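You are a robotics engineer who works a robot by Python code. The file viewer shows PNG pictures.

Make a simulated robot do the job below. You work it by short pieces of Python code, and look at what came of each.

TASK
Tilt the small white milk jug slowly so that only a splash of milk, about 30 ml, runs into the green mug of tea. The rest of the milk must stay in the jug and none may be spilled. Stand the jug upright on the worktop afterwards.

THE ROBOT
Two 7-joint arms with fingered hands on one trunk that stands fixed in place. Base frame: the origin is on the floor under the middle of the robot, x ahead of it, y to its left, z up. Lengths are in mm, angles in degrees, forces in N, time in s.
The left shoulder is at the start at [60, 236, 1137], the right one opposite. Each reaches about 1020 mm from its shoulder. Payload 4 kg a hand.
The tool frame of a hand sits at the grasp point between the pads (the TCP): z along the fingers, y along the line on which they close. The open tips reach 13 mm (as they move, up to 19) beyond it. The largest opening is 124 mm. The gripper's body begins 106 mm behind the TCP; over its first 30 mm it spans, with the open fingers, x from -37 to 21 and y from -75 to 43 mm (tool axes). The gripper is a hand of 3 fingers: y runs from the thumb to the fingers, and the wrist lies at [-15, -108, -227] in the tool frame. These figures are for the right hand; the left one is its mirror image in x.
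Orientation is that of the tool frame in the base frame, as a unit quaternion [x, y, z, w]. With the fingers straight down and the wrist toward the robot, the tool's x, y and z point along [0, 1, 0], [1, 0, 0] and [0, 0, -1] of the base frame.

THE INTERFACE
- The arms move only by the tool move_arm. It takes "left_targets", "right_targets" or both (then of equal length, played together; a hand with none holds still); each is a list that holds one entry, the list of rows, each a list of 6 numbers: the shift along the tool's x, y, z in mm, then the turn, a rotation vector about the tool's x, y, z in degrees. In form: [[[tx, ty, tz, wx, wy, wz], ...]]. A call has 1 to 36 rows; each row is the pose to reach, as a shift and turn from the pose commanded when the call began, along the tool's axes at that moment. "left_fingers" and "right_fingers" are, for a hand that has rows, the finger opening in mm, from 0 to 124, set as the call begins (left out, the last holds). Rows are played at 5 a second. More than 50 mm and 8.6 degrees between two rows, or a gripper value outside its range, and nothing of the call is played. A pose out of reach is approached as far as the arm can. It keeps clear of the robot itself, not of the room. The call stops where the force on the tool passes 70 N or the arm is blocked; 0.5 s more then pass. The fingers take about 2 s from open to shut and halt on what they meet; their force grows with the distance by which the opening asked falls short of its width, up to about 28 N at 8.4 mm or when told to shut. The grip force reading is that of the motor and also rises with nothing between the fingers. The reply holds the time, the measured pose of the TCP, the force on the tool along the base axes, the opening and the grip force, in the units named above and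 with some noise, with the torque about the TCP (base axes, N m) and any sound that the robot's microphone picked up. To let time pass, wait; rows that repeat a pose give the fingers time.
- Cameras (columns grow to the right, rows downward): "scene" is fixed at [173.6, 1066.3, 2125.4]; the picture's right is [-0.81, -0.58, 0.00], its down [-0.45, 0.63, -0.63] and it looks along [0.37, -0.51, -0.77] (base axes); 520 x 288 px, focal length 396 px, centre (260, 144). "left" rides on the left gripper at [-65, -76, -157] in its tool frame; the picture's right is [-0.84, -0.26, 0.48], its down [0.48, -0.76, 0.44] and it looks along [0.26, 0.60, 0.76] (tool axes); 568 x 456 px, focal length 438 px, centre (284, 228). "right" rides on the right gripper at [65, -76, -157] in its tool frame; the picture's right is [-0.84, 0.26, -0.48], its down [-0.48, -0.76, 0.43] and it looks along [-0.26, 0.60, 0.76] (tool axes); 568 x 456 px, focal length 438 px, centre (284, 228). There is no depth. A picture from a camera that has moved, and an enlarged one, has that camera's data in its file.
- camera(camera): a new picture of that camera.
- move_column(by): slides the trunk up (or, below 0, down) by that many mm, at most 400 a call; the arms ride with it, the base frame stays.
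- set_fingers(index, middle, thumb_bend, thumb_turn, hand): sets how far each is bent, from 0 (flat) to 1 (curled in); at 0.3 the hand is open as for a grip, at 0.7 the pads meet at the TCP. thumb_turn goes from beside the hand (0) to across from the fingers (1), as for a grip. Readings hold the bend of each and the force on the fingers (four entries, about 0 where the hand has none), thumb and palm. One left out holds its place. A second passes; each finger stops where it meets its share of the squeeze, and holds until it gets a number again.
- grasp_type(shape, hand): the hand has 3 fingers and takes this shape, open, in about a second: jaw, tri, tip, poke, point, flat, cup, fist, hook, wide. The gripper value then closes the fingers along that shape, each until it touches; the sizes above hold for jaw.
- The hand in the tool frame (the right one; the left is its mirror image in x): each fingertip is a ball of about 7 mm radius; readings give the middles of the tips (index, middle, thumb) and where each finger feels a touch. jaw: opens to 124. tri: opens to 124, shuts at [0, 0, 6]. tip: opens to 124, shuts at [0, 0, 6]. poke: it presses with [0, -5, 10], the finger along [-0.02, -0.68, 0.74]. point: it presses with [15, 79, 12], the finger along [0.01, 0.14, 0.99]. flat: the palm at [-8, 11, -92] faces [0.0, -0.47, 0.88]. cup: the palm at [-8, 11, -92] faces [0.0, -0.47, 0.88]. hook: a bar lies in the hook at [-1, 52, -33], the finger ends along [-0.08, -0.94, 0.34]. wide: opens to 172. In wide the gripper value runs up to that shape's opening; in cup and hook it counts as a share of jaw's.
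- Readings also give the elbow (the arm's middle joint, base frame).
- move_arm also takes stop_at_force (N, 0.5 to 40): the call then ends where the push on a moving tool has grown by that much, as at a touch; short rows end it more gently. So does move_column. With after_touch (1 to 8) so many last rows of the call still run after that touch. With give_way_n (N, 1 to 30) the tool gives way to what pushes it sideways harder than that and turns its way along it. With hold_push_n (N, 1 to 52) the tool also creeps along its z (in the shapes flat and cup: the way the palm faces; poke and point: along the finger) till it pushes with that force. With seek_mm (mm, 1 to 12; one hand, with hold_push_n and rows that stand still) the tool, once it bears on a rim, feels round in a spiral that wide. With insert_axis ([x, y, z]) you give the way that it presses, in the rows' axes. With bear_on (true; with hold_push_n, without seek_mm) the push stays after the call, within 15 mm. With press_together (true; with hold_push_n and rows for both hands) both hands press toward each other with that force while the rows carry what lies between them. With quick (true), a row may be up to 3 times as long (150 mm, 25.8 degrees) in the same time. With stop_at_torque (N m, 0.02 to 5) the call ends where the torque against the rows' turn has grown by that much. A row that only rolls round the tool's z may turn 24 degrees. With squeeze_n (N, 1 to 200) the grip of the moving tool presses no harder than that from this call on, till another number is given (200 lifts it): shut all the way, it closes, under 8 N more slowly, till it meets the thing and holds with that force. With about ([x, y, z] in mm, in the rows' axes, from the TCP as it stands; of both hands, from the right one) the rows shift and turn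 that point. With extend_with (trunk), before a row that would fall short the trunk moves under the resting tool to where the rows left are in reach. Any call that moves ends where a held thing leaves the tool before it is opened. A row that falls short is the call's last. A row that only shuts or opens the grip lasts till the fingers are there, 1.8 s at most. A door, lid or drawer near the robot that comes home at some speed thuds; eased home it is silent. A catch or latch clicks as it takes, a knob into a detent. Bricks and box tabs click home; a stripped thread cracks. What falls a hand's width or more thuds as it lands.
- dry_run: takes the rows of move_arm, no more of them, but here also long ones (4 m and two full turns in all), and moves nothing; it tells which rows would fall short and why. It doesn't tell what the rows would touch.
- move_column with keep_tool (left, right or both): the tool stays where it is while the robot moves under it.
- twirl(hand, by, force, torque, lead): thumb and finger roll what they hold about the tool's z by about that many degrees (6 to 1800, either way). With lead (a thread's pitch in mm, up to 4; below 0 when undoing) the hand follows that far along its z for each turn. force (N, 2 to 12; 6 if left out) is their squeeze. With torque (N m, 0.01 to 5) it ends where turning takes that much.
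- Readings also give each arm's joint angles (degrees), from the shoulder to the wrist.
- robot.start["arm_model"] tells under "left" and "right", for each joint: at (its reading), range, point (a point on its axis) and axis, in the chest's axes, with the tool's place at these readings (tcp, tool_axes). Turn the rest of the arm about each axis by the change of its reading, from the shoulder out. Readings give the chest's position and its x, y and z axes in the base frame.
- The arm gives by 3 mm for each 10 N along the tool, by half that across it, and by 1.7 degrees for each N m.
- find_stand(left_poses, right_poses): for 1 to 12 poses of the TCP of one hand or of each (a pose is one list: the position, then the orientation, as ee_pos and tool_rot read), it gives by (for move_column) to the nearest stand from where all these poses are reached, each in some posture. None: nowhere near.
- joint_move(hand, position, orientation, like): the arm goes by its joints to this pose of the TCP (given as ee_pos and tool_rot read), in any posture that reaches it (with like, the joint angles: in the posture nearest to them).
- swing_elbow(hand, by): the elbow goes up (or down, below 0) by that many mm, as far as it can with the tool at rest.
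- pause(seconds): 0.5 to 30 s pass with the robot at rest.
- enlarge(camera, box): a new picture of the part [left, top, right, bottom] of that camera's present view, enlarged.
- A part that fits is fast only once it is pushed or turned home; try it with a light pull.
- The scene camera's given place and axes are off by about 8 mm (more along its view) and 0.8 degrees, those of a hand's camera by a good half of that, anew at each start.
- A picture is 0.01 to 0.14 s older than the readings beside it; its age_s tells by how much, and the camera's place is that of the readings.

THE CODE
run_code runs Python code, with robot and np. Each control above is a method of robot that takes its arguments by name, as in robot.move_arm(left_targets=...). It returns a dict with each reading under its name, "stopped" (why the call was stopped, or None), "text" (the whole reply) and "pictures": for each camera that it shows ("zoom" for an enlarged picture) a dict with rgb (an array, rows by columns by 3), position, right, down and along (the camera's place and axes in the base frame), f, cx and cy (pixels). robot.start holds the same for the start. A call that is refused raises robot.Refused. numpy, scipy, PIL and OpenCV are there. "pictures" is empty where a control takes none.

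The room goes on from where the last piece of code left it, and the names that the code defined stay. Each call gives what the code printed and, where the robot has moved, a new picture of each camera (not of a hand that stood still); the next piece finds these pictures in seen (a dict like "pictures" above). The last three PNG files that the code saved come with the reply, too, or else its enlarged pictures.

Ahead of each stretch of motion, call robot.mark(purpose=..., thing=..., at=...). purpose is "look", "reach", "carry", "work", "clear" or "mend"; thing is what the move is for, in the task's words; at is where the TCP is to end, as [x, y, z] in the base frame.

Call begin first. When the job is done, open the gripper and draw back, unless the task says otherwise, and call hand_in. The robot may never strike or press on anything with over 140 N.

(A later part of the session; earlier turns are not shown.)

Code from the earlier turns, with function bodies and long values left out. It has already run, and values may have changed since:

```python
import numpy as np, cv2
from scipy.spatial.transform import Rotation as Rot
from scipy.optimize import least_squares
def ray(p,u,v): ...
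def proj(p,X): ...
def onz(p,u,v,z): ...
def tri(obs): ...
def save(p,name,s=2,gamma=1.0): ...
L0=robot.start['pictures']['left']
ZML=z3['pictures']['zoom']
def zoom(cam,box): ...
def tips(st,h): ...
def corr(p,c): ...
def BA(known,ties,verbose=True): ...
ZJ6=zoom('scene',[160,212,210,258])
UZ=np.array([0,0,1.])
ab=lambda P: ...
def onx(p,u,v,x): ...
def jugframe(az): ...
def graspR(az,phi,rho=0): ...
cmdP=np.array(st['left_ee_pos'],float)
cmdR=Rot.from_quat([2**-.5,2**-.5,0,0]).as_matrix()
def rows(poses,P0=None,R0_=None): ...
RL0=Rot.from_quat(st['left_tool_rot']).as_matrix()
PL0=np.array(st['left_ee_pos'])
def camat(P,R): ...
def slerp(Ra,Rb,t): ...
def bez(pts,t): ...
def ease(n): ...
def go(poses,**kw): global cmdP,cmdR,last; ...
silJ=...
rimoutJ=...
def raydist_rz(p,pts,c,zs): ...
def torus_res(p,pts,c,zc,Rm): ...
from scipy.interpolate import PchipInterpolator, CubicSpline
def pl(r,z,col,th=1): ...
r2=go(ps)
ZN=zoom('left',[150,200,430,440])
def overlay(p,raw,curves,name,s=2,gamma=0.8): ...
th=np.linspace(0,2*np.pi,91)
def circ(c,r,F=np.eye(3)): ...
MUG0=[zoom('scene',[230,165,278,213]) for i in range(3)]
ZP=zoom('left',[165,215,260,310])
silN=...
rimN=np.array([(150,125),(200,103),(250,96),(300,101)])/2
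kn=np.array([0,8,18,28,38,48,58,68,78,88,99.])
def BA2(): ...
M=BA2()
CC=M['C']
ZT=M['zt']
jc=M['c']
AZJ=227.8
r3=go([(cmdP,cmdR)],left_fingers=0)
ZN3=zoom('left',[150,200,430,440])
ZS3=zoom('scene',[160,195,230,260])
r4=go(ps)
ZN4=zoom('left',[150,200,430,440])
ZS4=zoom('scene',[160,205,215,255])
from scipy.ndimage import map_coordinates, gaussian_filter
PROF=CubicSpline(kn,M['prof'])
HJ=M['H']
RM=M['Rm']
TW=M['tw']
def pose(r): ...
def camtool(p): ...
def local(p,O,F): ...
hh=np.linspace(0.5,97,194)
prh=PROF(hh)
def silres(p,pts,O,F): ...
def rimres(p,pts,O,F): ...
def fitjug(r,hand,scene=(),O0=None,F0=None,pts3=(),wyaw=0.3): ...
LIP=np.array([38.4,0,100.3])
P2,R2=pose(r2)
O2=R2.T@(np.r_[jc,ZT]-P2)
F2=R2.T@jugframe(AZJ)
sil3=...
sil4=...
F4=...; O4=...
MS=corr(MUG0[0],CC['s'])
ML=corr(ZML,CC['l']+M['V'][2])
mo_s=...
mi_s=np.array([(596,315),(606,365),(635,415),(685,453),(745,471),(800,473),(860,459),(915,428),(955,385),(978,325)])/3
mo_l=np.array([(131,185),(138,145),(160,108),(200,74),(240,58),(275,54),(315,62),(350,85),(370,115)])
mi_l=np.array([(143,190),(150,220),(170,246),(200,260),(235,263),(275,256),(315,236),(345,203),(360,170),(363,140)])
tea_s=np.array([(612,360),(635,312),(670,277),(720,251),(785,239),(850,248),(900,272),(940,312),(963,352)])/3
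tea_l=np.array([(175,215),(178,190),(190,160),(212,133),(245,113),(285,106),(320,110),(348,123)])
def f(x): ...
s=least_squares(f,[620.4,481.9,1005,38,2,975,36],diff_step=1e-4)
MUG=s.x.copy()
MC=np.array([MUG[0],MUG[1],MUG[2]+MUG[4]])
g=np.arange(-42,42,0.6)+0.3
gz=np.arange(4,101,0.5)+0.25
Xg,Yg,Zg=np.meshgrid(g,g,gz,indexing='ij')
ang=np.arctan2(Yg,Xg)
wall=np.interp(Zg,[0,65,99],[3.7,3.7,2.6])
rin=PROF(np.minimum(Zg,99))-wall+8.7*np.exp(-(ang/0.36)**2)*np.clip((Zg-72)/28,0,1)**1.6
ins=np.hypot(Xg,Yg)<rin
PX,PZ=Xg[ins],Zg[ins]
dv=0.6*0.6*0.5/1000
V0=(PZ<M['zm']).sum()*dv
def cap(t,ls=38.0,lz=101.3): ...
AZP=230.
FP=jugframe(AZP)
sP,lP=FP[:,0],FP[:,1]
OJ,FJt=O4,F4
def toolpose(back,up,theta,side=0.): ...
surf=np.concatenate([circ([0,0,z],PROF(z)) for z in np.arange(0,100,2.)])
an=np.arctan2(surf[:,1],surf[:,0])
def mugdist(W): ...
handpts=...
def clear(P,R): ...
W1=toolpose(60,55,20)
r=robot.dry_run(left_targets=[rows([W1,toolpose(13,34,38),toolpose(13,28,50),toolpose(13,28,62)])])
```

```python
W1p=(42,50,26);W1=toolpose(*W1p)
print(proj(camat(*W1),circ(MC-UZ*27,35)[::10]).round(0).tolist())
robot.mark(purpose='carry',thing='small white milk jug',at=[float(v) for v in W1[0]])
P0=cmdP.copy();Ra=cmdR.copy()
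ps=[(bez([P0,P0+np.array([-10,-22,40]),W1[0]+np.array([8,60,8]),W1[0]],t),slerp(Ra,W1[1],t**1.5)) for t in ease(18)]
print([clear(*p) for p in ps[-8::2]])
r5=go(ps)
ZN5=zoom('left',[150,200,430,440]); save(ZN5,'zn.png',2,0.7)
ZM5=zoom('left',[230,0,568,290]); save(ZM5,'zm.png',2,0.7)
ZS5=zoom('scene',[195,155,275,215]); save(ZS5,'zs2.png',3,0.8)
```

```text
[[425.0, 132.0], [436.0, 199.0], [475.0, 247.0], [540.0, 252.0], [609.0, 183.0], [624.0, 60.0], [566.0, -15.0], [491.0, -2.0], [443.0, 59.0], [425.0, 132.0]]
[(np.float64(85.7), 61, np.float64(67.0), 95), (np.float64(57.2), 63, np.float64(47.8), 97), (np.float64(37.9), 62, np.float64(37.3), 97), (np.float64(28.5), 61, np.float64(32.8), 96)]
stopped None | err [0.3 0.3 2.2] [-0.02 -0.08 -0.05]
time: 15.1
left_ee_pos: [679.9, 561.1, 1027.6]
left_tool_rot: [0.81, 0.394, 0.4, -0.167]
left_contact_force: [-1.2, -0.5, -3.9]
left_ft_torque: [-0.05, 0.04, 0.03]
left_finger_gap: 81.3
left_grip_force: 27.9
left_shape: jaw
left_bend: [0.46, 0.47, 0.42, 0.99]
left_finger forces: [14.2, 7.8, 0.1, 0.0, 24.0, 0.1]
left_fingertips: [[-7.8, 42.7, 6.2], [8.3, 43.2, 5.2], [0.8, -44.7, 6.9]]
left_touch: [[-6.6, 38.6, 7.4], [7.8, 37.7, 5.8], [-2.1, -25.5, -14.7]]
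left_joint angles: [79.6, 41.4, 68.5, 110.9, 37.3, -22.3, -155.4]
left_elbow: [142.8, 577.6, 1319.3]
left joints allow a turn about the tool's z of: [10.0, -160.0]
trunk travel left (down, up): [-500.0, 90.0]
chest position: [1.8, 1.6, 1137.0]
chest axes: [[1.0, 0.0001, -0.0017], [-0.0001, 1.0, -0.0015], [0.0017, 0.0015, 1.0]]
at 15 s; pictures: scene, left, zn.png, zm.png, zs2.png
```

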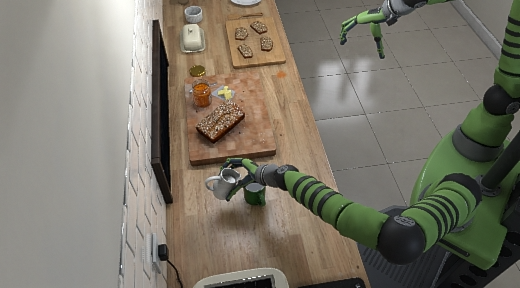

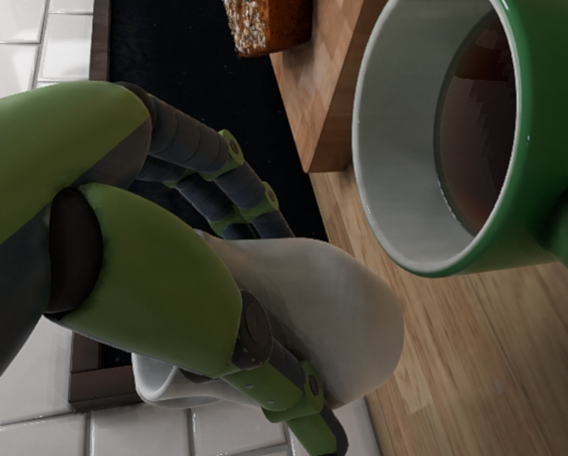

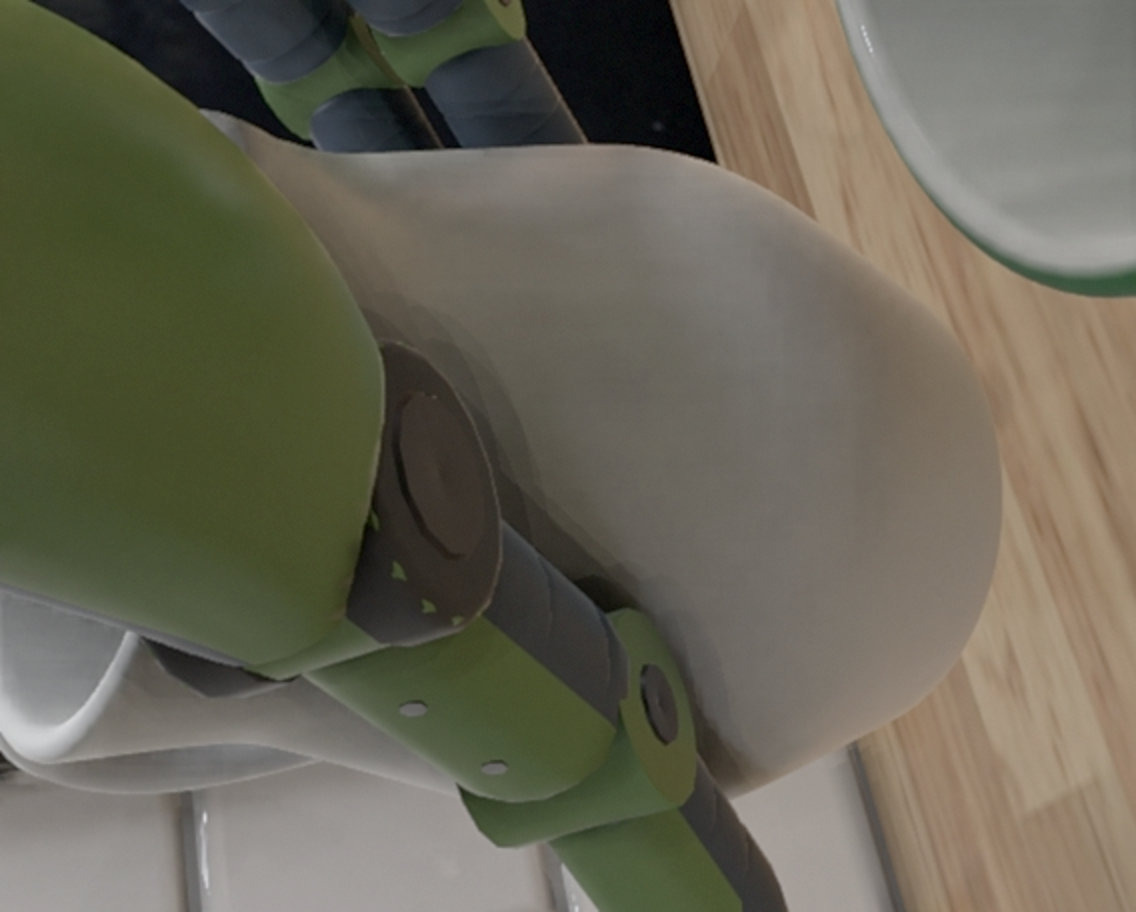

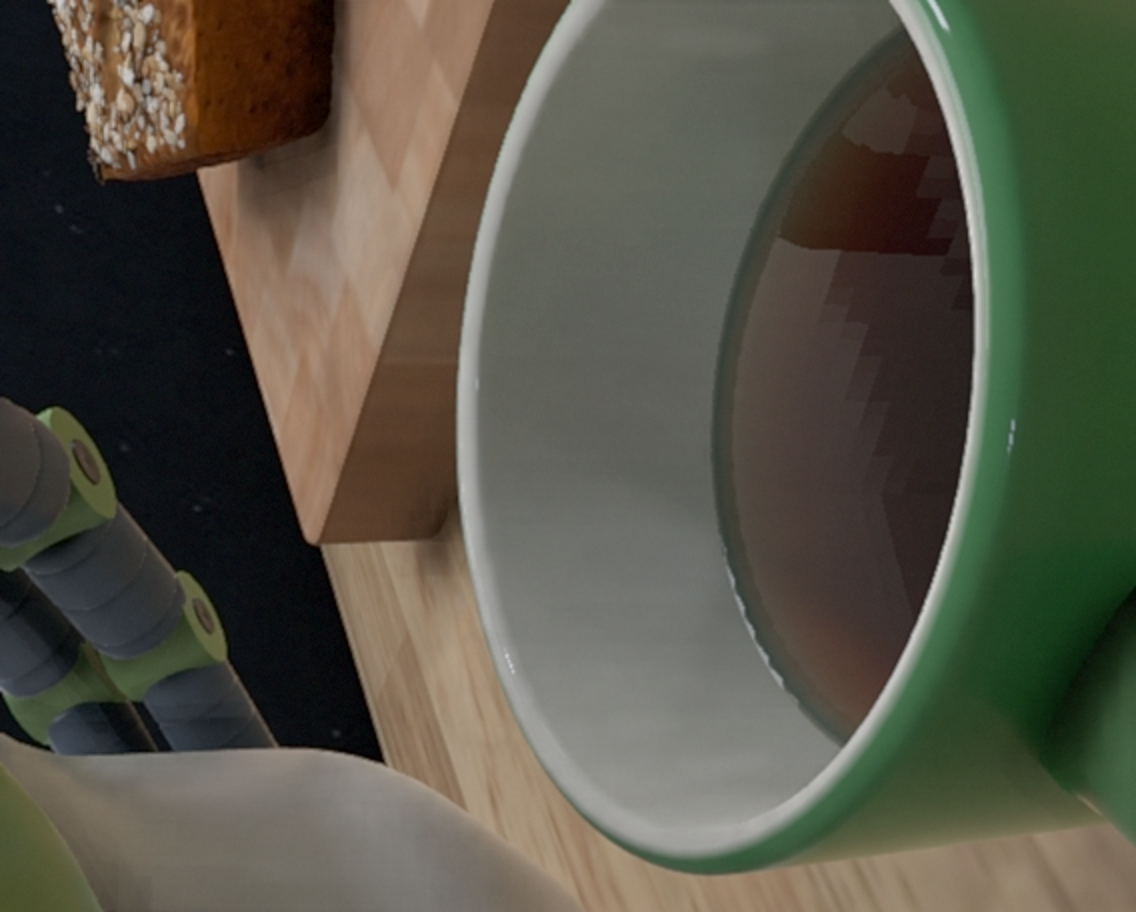

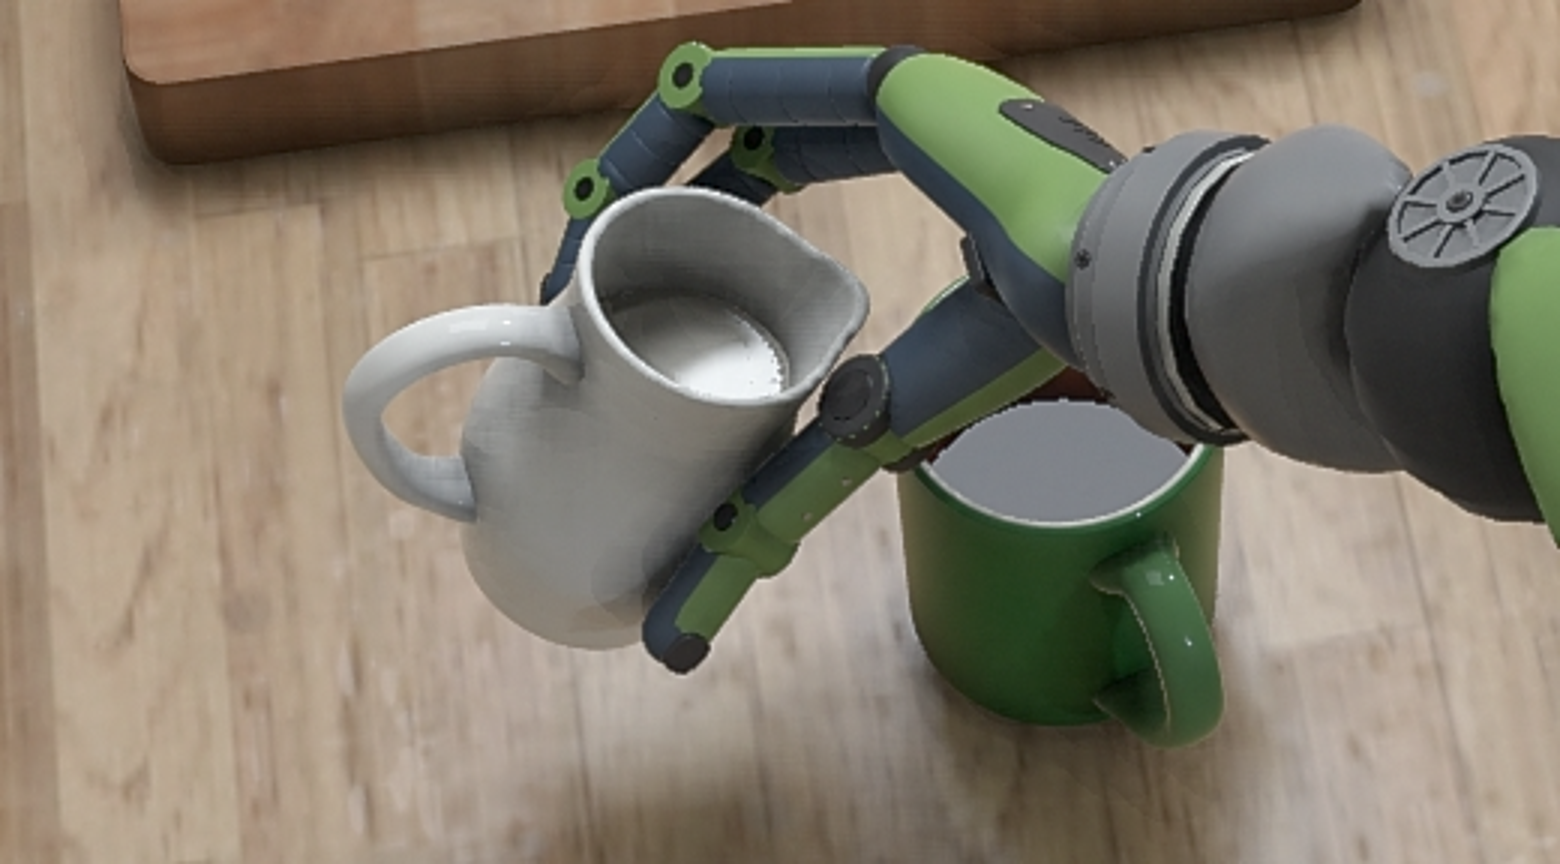

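```python
ZT5=zoom('scene',[200,160,262,208]); save(ZT5,'zs2.png',3,0.8); print(ZT5['f'],ZT5['cx'],ZT5['cy'])
sil5=np.array([(380,153),(460,149),(540,145),(600,143),(660,149),(720,165),(780,196),(840,239),(900,287),(950,335),(985,400),(1002,480),(997,560),(975,630),(930,690),(860,735),(780,776),(440,790),(380,776),(320,760)])/2
rim5=np.array([(760,212),(720,193),(675,185),(630,194),(595,222),(578,265),(583,305),(610,350),(650,384),(700,402),(750,406)])/3
ss5=np.array([(490,372),(468,410),(461,445),(465,540),(485,590),(520,625),(565,645),(610,648)])/3
O5,F5=fitjug(r5,[('sil',ZN5,sil5),('rim',ZN5,np.array([(10,745),(50,763),(90,759)])/2)],[('rim',ZS5,rim5),('sil',ZS5,ss5)],O2,F2,pts3=[('s',ZS5,np.array([863,297])/3,LIP)],wyaw=0.05)
def jugw(r,O,F):
    P,R=pose(r);return P+R@O,R@F
def jugcurves(Ow,Fw):
    a=th.copy();a[a>np.pi]-=2*np.pi
    rr=RM+8.7*np.exp(-(a/0.36)**2)
    rim=np.stack([rr*np.cos(a),rr*np.sin(a),HJ+0*a],1)
    return [(Ow+rim@Fw.T,(255,0,0))]+[(circ(Ow+Fw[:,2]*z,PROF(z),Fw),(255,255,0)) for z in (2,20,38)]
overlay(corr(ZT5,CC['s']),ZT5,jugcurves(*jugw(r5,O5,F5))+[(circ(MC-UZ*1.8,MUG[3]),(255,0,0))],'ov.png',3)
MM=corr(ZM5,CC['l'])
mo5=np.array([(570,3),(530,68),(495,160),(470,260),(458,380),(458,480),(472,590),(500,685),(545,770),(600,832),(660,866),(720,874)])/2
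mi5=np.array([(900,20),(935,80),(960,160),(972,260),(973,360),(965,460),(945,555),(915,640),(875,708),(825,768),(775,810),(730,828)])/2
tea5=np.array([(895,30),(850,72),(805,128),(765,200),(735,280),(716,370),(711,450),(718,530),(738,600),(770,670),(805,716),(835,742)])/2
def fitmug(p,mo,mi,tea,fix=None):
    def f(x):
        c=x[:2];return np.r_[torus_res(p,mo,c,x[2],MUG[3])-x[3],torus_res(p,mi,c,x[2],MUG[3])-x[3],raydist_rz(p,tea,c,np.array([x[4]]))[:,0]-(x[5] if fix is None else fix),0.001*(x[5]-36)]
    s=least_squares(f,[620.4,481.9,1007,2,980,36],diff_step=1e-5,x_scale=1.0);print('mug',s.x.round(2),'depth',round(s.x[2]-s.x[4],2),s.fun.std().round(2));return s.x
m5=fitmug(MM,mo5,mi5,tea5);fitmug(MM,mo5,mi5,tea5,35.8)
```

```text
2373.8 434.0 -96.0
d [-3.58  1.68  2.17 -1.79 -5.14  1.42] rms 1.06
base [696.9 575.  986. ] axis [-0.263 -0.315  0.912] tilt 24.24 lip tool [ -7.6   6.  -63.8] lip [ 648.7  516.  1061.7]
mug [6.19940e+02 4.82400e+02 1.00752e+03 4.70000e-01 9.76390e+02 3.51900e+01] depth 31.13 0.33
mug [6.20200e+02 4.82390e+02 1.00744e+03 5.10000e-01 9.75730e+02 3.60000e+01] depth 31.71 0.34
at 15 s; pictures: zs2.png, ov.png
```

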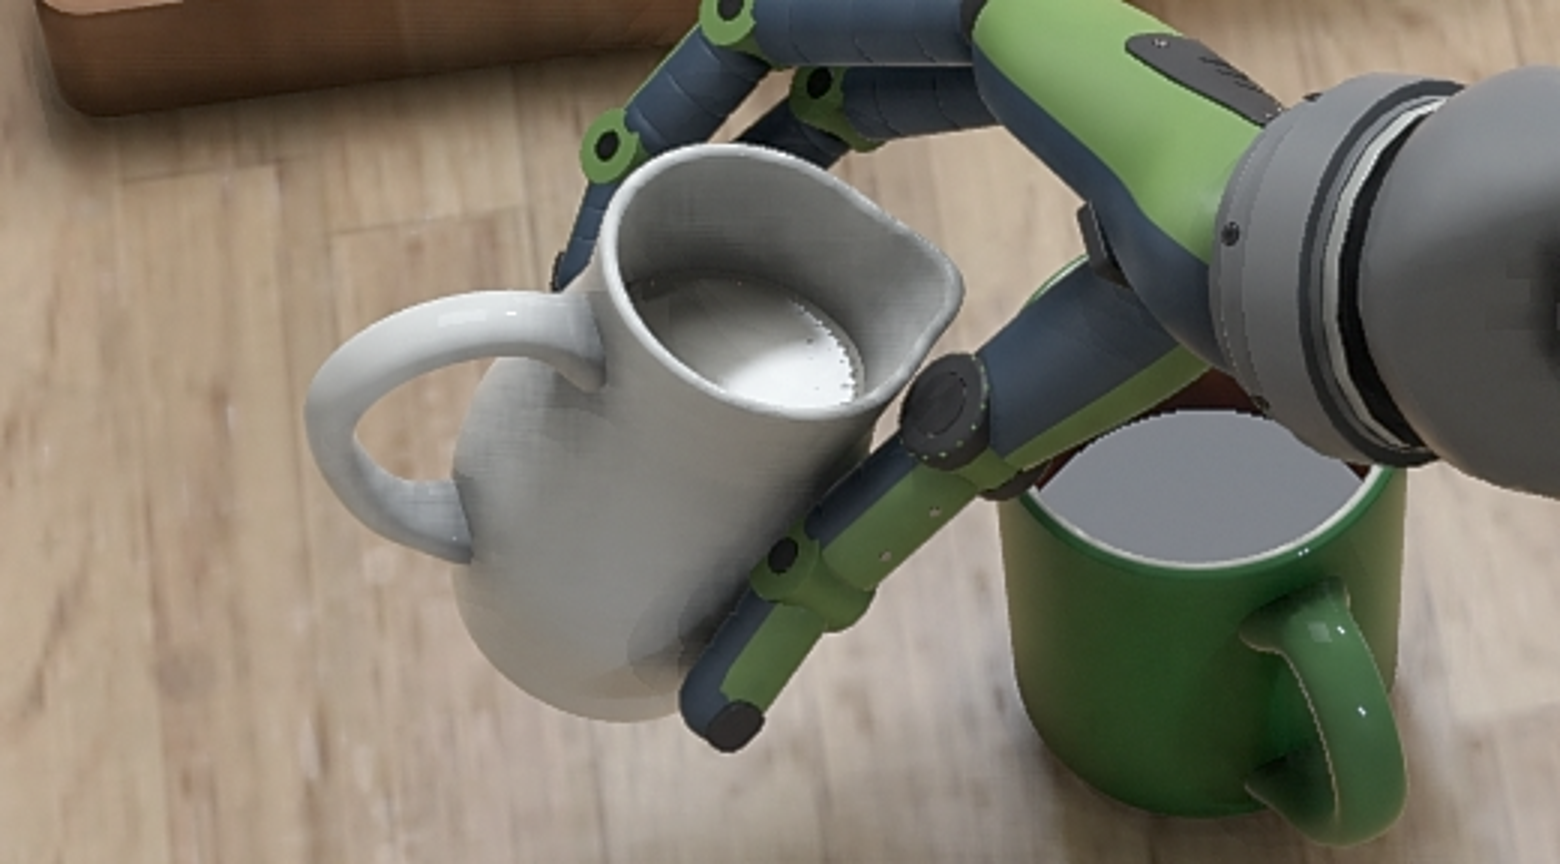

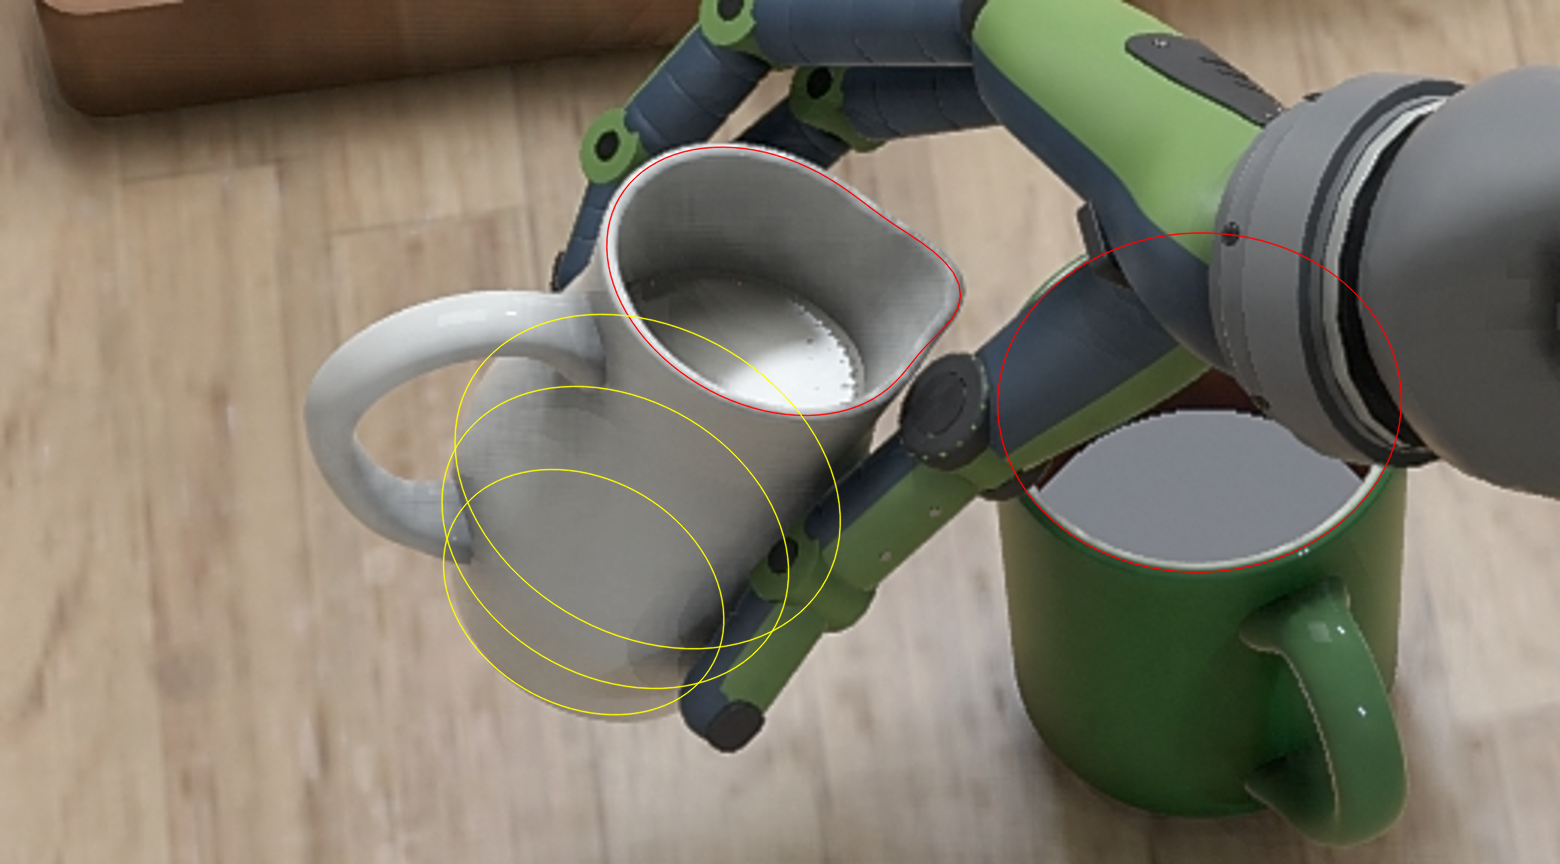

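```python
MC=np.array([620.2,482.6,1008.3]);MUG[:2]=MC[:2]
OJ,FJt=O5,F5
PY=Yg[ins]
def level(Fw,V):
    n=Fw[2];h=PX*n[0]+PY*n[1]+PZ*n[2];k=int(V/dv);return np.partition(h,k)[k]
def rinner(a,z): return PROF(np.minimum(z,99))-np.interp(z,[0,65,99],[3.7,3.7,2.6])+8.7*np.exp(-(a/0.36)**2)*np.clip((z-72)/28,0,1)**1.6
def milkline(Ow,Fw,V):
    h=level(Fw,V);out=[];zz=np.linspace(4,101,389)
    for a in np.linspace(-np.pi,np.pi,121):
        r=rinner(a,zz);Q=np.stack([r*np.cos(a),r*np.sin(a),zz],1);i=np.argmin(np.abs(Q@Fw[2]-h));out.append(Q[i])
    return Ow+np.array(out)@Fw.T
Ow,Fw=jugw(r5,O5,F5)
overlay(corr(ZT5,CC['s']),ZT5,[(milkline(Ow,Fw,V0),(255,0,0))],'ov0.png',3)
def state():
    # present (back, up, theta, side) of the commanded pose with the present in-hand pose
    lip=cmdP+cmdR@(OJ+FJt@LIP)-MC;F=FP.T@cmdR@FJt
    return np.array([-lip@sP,lip[2],np.degrees(np.arctan2(F[0,2],F[2,2])),lip@lP])
def path(keys,n,e=True):
    # smooth path through the pouring parameters, blending out the difference to the present pose
    P0,R0_=cmdP.copy(),cmdR.copy();k0=state();Pn,Rn=toolpose(*k0);out=[]
    for t in (ease(n) if e else np.arange(1,n+1)/n):
        P,R=toolpose(*bez([k0]+[np.array(k,float) for k in keys],t))
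        out.append((P+(P0-Pn)*(1-t),R@slerp(Rn.T@R0_,np.eye(3),t)))
    return out
print(state())
ps=path([(22,47,32,0),(13,37,39,0)],14);print([tuple(map(float,clear(*p))) for p in ps[::2]+ps[-1:]])
robot.mark(purpose='work',thing='pour a splash of milk from the jug into the green mug',at=[float(v) for v in toolpose(13,30,50)[0]])
r6=go(ps)
ZN6=zoom('left',[150,200,430,440]); save(ZN6,'zn.png',2,0.7)
ZT6=zoom('scene',[208,160,270,208])
overlay(corr(ZT6,CC['s']),ZT6,jugcurves(*jugw(r6,O5,F5))[1:2]+[(milkline(*jugw(r6,O5,F5),V0),(255,0,0))],'ov.png',3)
```

```text
[43.50747577 51.22347399 24.20127347  0.46000961]
[(27.2, 60.0, 32.5, 96.0), (24.4, 60.0, 30.3, 97.0), (19.7, 61.0, 26.6, 97.0), (14.8, 62.0, 22.3, 98.0), (10.6, 62.0, 18.2, 97.0), (7.7, 62.0, 15.0, 95.0), (6.3, 62.0, 13.1, 91.0), (6.1, 62.0, 12.9, 90.0)]
stopped None | err [-0.5 -0.8  1.6] [-0.23  0.16  0.13]
time: 18.4
left_ee_pos: [664.4, 541.6, 1027.9]
left_tool_rot: [0.76, 0.356, 0.5, -0.213]
left_contact_force: [-0.4, -0.1, -3.2]
left_ft_torque: [-0.05, 0.03, 0.01]
left_finger_gap: 82.6
left_grip_force: 27.7
left_shape: jaw
left_bend: [0.46, 0.46, 0.42, 0.99]
left_finger forces: [16.5, 9.2, 0.1, 0.1, 28.7, 0.0]
left_fingertips: [[-9.0, 44.4, 5.7], [8.8, 43.9, 6.0], [-0.1, -43.2, 7.2]]
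left_touch: [[-9.0, 41.0, 5.9], [7.8, 40.3, 6.8], [-2.4, -23.7, -15.1]]
left_joint angles: [82.8, 47.3, 70.7, 120.9, 9.2, -37.4, -145.1]
left_elbow: [134.0, 600.3, 1279.7]
left joints allow a turn about the tool's z of: [30.0, -160.0]
trunk travel left (down, up): [-500.0, 90.0]
chest position: [2.9, 2.4, 1137.9]
chest axes: [[1.0, 0.0, -0.0016], [0.0, 1.0, -0.0015], [0.0016, 0.0015, 1.0]]
at 19 s; pictures: scene, left, ov0.png, zn.png, ov.png
```

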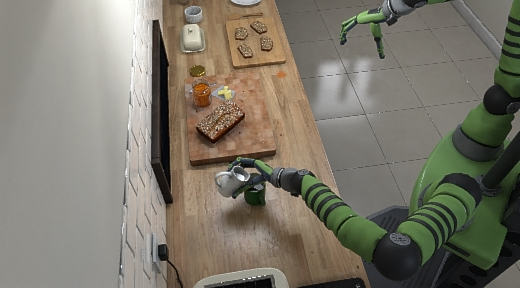

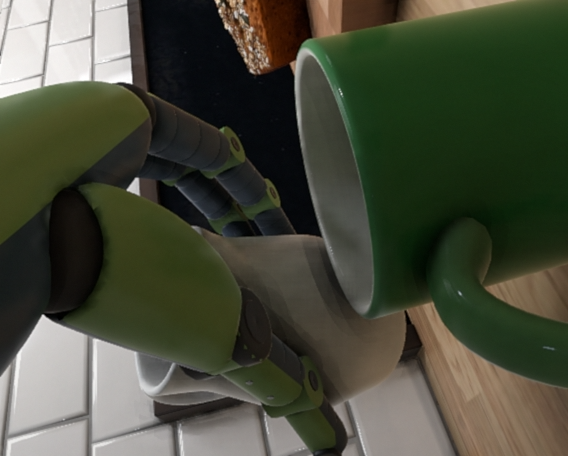

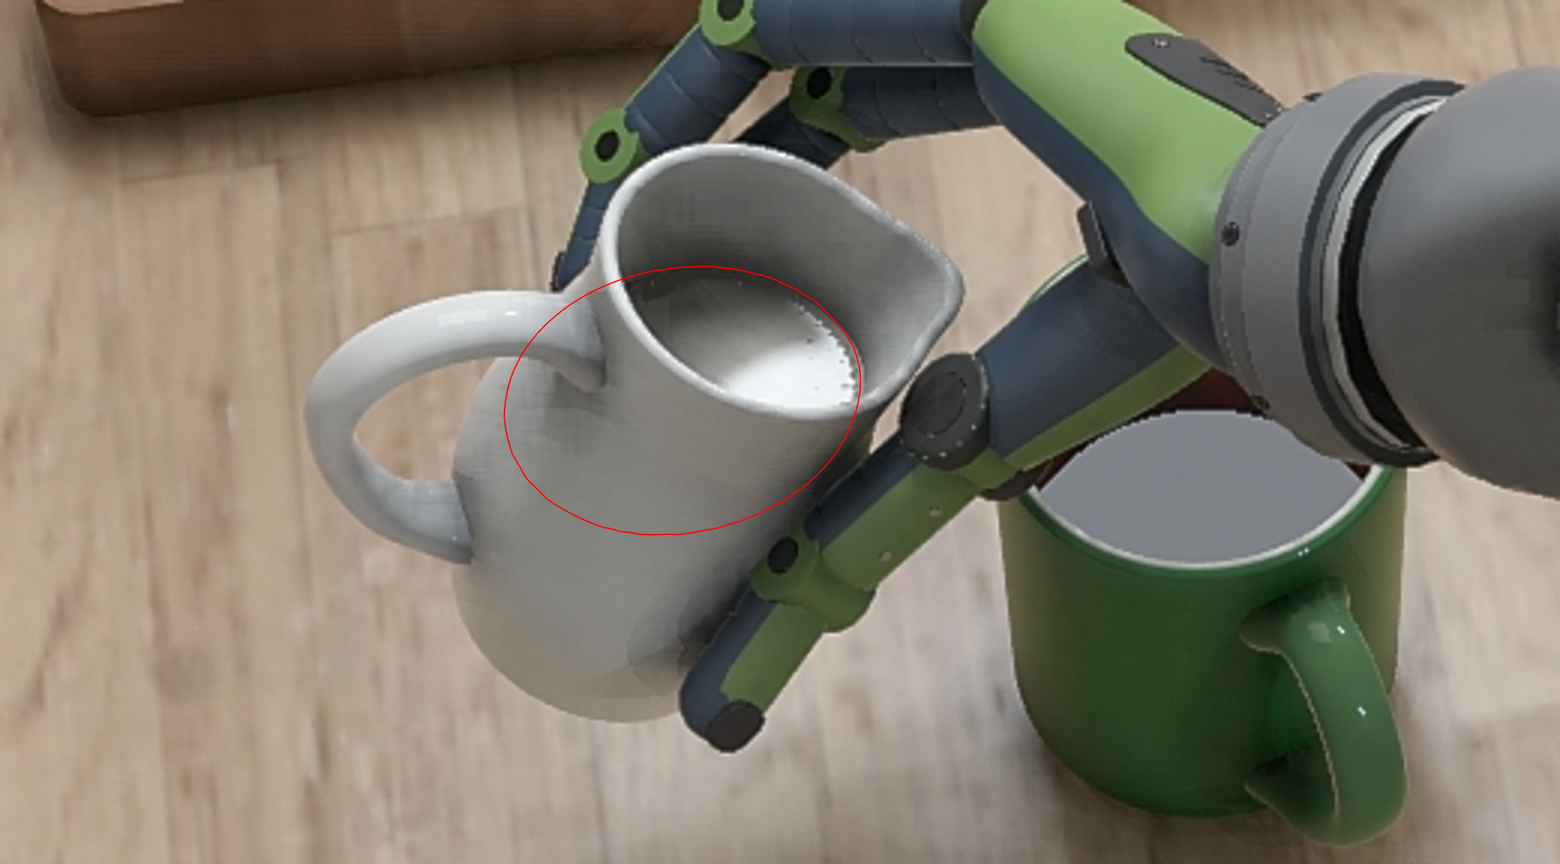

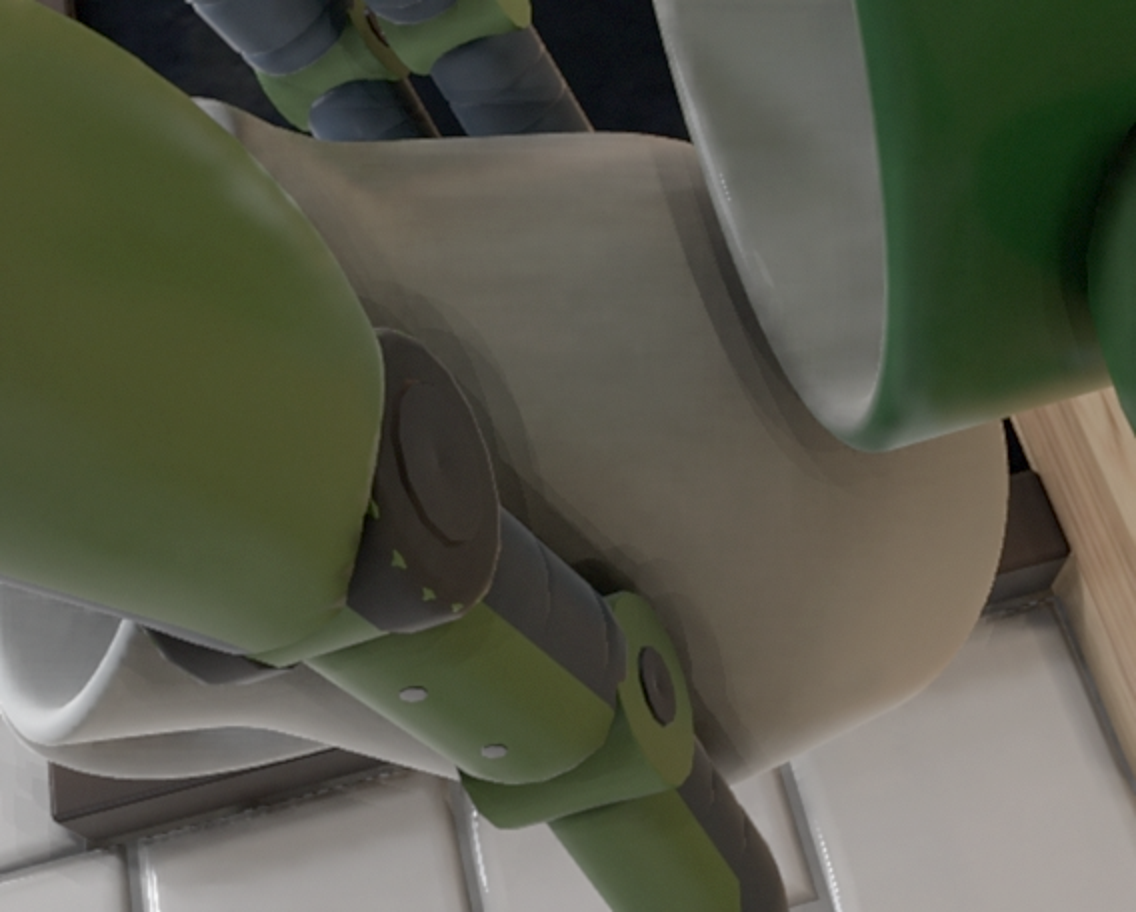

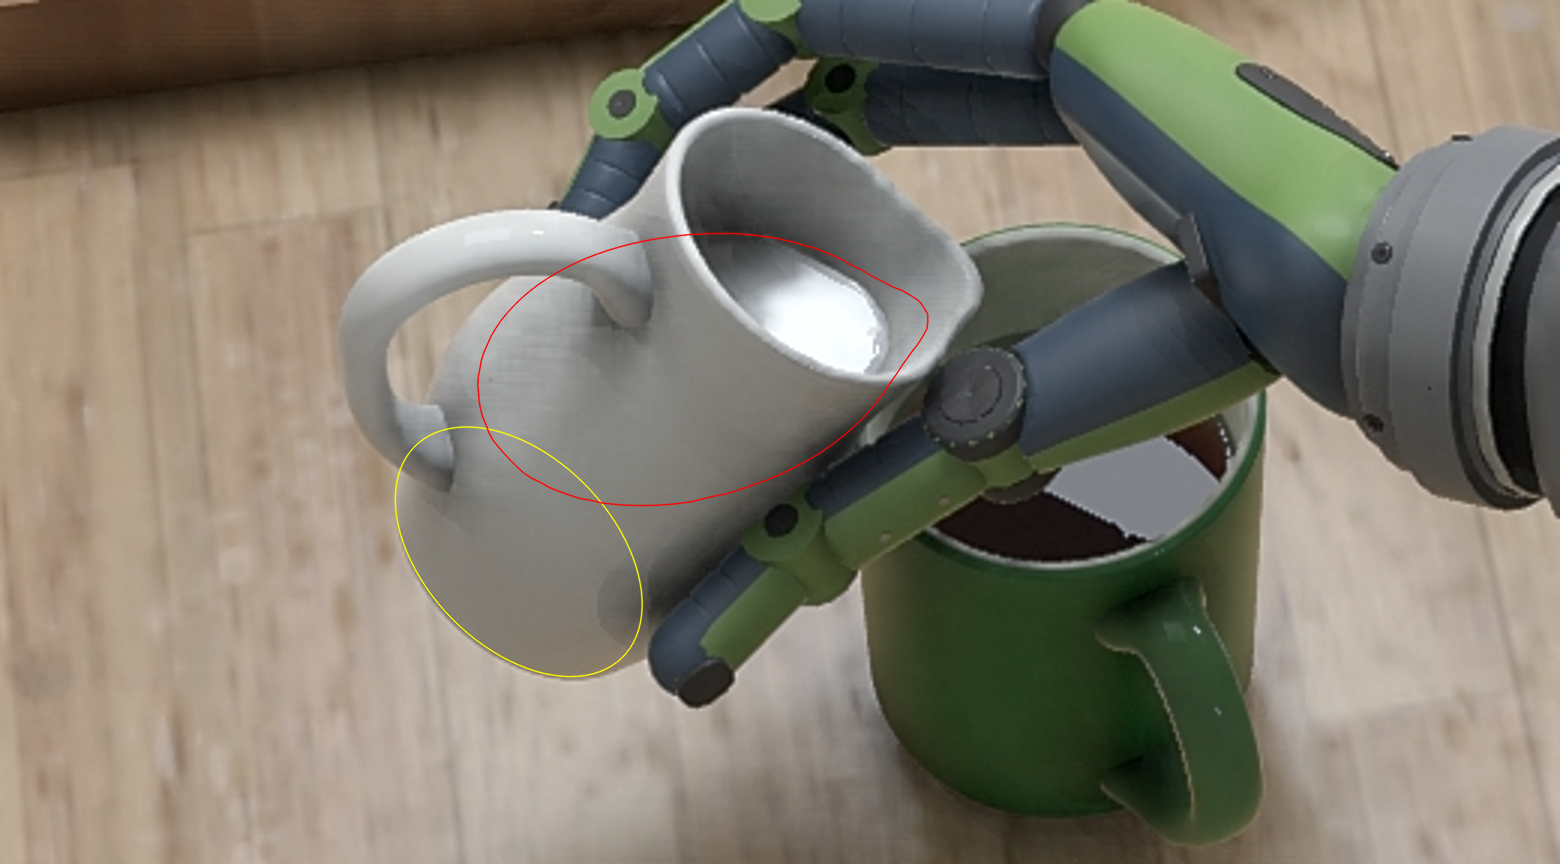

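```python
def refine(raw,pts,rad=3.0,sig=0.8):
    # snap hand-picked outline points to the strongest edge across the outline
    im=np.stack([gaussian_filter(raw['rgb'][...,k].astype(float),sig) for k in range(3)],-1);out=[]
    for i,p in enumerate(pts):
        t=pts[min(i+1,len(pts)-1)]-pts[max(i-1,0)];t=t/np.linalg.norm(t);n=np.array([-t[1],t[0]])
        ss=np.arange(-rad,rad+.01,0.1);pr=0
        for w in (-2,-1,0,1,2):
            q=p+np.outer(ss,n)+t*w-0.5
            pr=pr+np.stack([map_coordinates(im[...,k],[q[:,1],q[:,0]],order=3,mode='nearest') for k in range(3)],1)
        gr=np.linalg.norm(np.gradient(pr,axis=0),axis=1);out.append(p+n*ss[np.argmax(gr)])
    return np.array(out)
sil6=np.array([(380,141),(460,137),(540,133),(600,132),(660,136)])/2
sil6b=np.array([(1005,440),(1007,490),(1000,560),(980,620),(935,678),(860,722),(780,761)])/2
sil6c=np.array([(440,774),(380,760),(320,744)])/2
rim6=np.array([(850,143),(800,118),(750,107),(705,113),(675,140),(664,185),(675,240),(710,297),(760,346),(820,376),(870,384)])/3
ss6=np.array([(490,297),(455,340),(428,395),(398,500),(412,570),(450,625),(505,665),(570,681),(625,672)])/3
O6,F6=fitjug(r6,[('sil',ZN6,np.r_[refine(ZN6,sil6),refine(ZN6,sil6b),sil6c]),('rim',ZN6,np.array([(10,728),(50,745),(90,742)])/2)],[('rim',ZT6,rim6),('sil',ZT6,ss6)],O2,F2,pts3=[('s',ZT6,np.array([976,280])/3,LIP)],wyaw=0.05)
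BOXM=[232,166,280,214]
def mugzoom(n=3):
    zs_=[zoom('scene',BOXM) for i in range(n)];p=dict(zs_[0]);p['rgb']=np.mean([z['rgb'] for z in zs_],0).astype(np.uint8);return p
Q6=mugzoom()
Mq=corr(Q6,CC['s'])
MS=corr(MUG0[0],CC['s'])
def f(x):
    c=x[:2]
    return np.r_[torus_res(MS,mo_s,c,1006.5,x[2])-x[3],torus_res(MS,mi_s,c,1006.5,x[2])-x[3],raydist_rz(MS,tea_s,c,np.array([x[4]]))[:,0]-35.3]
s=least_squares(f,[620.4,481.9,38,2,977],diff_step=1e-5);print(s.x.round(2),s.fun.std());ms=s.x
def levelcurves(): return [(circ([ms[0],ms[1],ms[4]+d],35.3),c) for d,c in ((0,(255,0,0)),(7.6,(0,255,255)))]
def crop(p,x0,y0,x1,y1):
    q=dict(p);q['rgb']=p['rgb'][y0:y1,x0:x1];q['cx']=p['cx']-x0;q['cy']=p['cy']-y0;return q
q=crop(Q6,110,10,340,190);overlay(corr(q,CC['s']),q,levelcurves(),'ov.png',6,0.7)
```

```text
d [-5.53  2.72  1.98 -2.31 -7.07  0.84] rms 0.9
base [687.8 561.4 991.3] axis [-0.377 -0.466  0.801] tilt 36.81 lip tool [ -6.    7.7 -63.6] lip [ 630.1  491.3 1048.6]
[620.54 482.88  37.92   1.9  977.  ] 0.3025865899996406
at 19 s; pictures: ov.png
```

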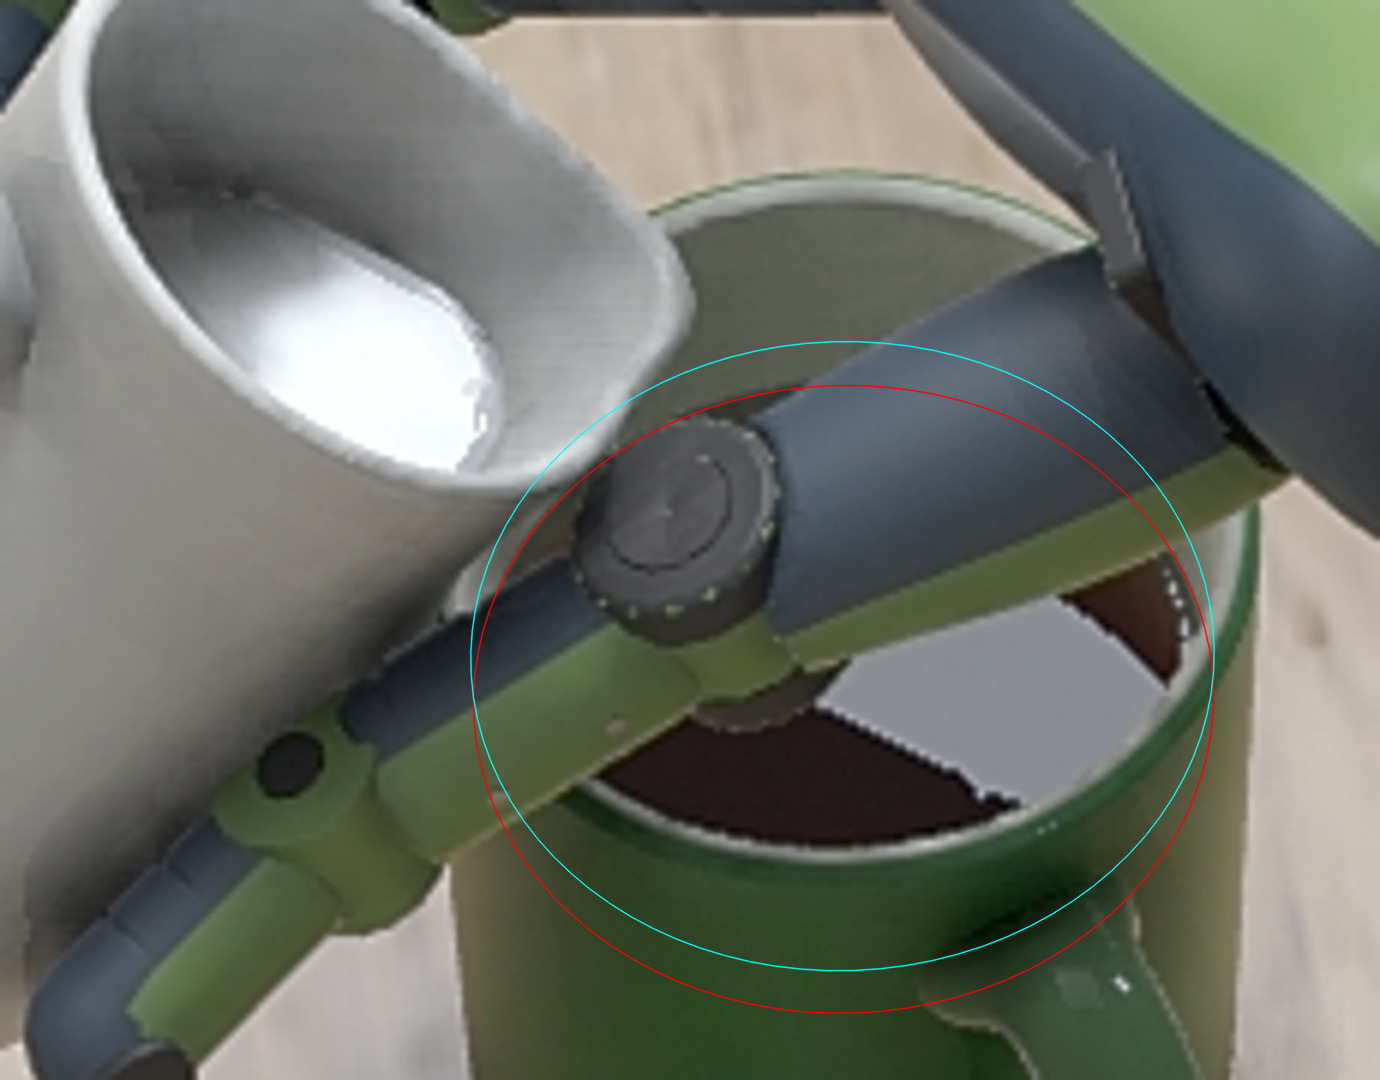

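```python
OJ,FJt=O6,F6
print(state())
ps=path([(13,32,46,0)],12);print([tuple(map(float,clear(*p))) for p in ps[::3]+ps[-1:]])
r7=go(ps)
ZN7=zoom('left',[150,130,430,440]); save(ZN7,'zn.png',2,0.7)
Q7=mugzoom(1)
q=crop(Q7,40,0,340,190);overlay(corr(q,CC['s']),q,levelcurves(),'ov.png',5,0.7)
```

```text
[13.86794768 38.39920337 37.08738267  1.69994342]
[(6.1, 61.0, 12.8, 90.0), (6.9, 62.0, 11.8, 84.0), (8.1, 64.0, 10.2, 75.0), (8.8, 66.0, 9.0, 67.0), (9.0, 66.0, 8.7, 66.0)]
stopped None | err [-0.7 -0.3  1.3] [-0.16  0.19  0.26]
time: 21.8
left_ee_pos: [664.1, 544.3, 1030.7]
left_tool_rot: [0.718, 0.34, 0.56, -0.236]
left_contact_force: [0.2, -0.3, -3.4]
left_ft_torque: [-0.03, 0.03, 0.01]
left_finger_gap: 82.6
left_grip_force: 28.3
left_shape: jaw
left_bend: [0.46, 0.46, 0.42, 0.99]
left_finger forces: [16.4, 9.2, 0.1, 0.0, 29.0, 0.1]
left_fingertips: [[-9.0, 44.4, 5.7], [8.8, 43.9, 6.0], [-0.1, -43.2, 7.2]]
left_touch: [[-9.1, 41.1, 5.8], [8.9, 39.4, 5.6], [-1.7, -24.1, -15.2]]
left_joint angles: [84.0, 53.0, 71.1, 122.8, -2.8, -44.3, -146.6]
left_elbow: [132.9, 615.0, 1239.4]
left joints allow a turn about the tool's z of: [40.0, -170.0]
trunk travel left (down, up): [-500.0, 90.0]
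chest position: [1.5, 0.5, 1135.5]
chest axes: [[1.0, 0.0, -0.0016], [0.0, 1.0, -0.0015], [0.0016, 0.0015, 1.0]]
at 22 s; pictures: scene, left, zn.png, ov.png
```

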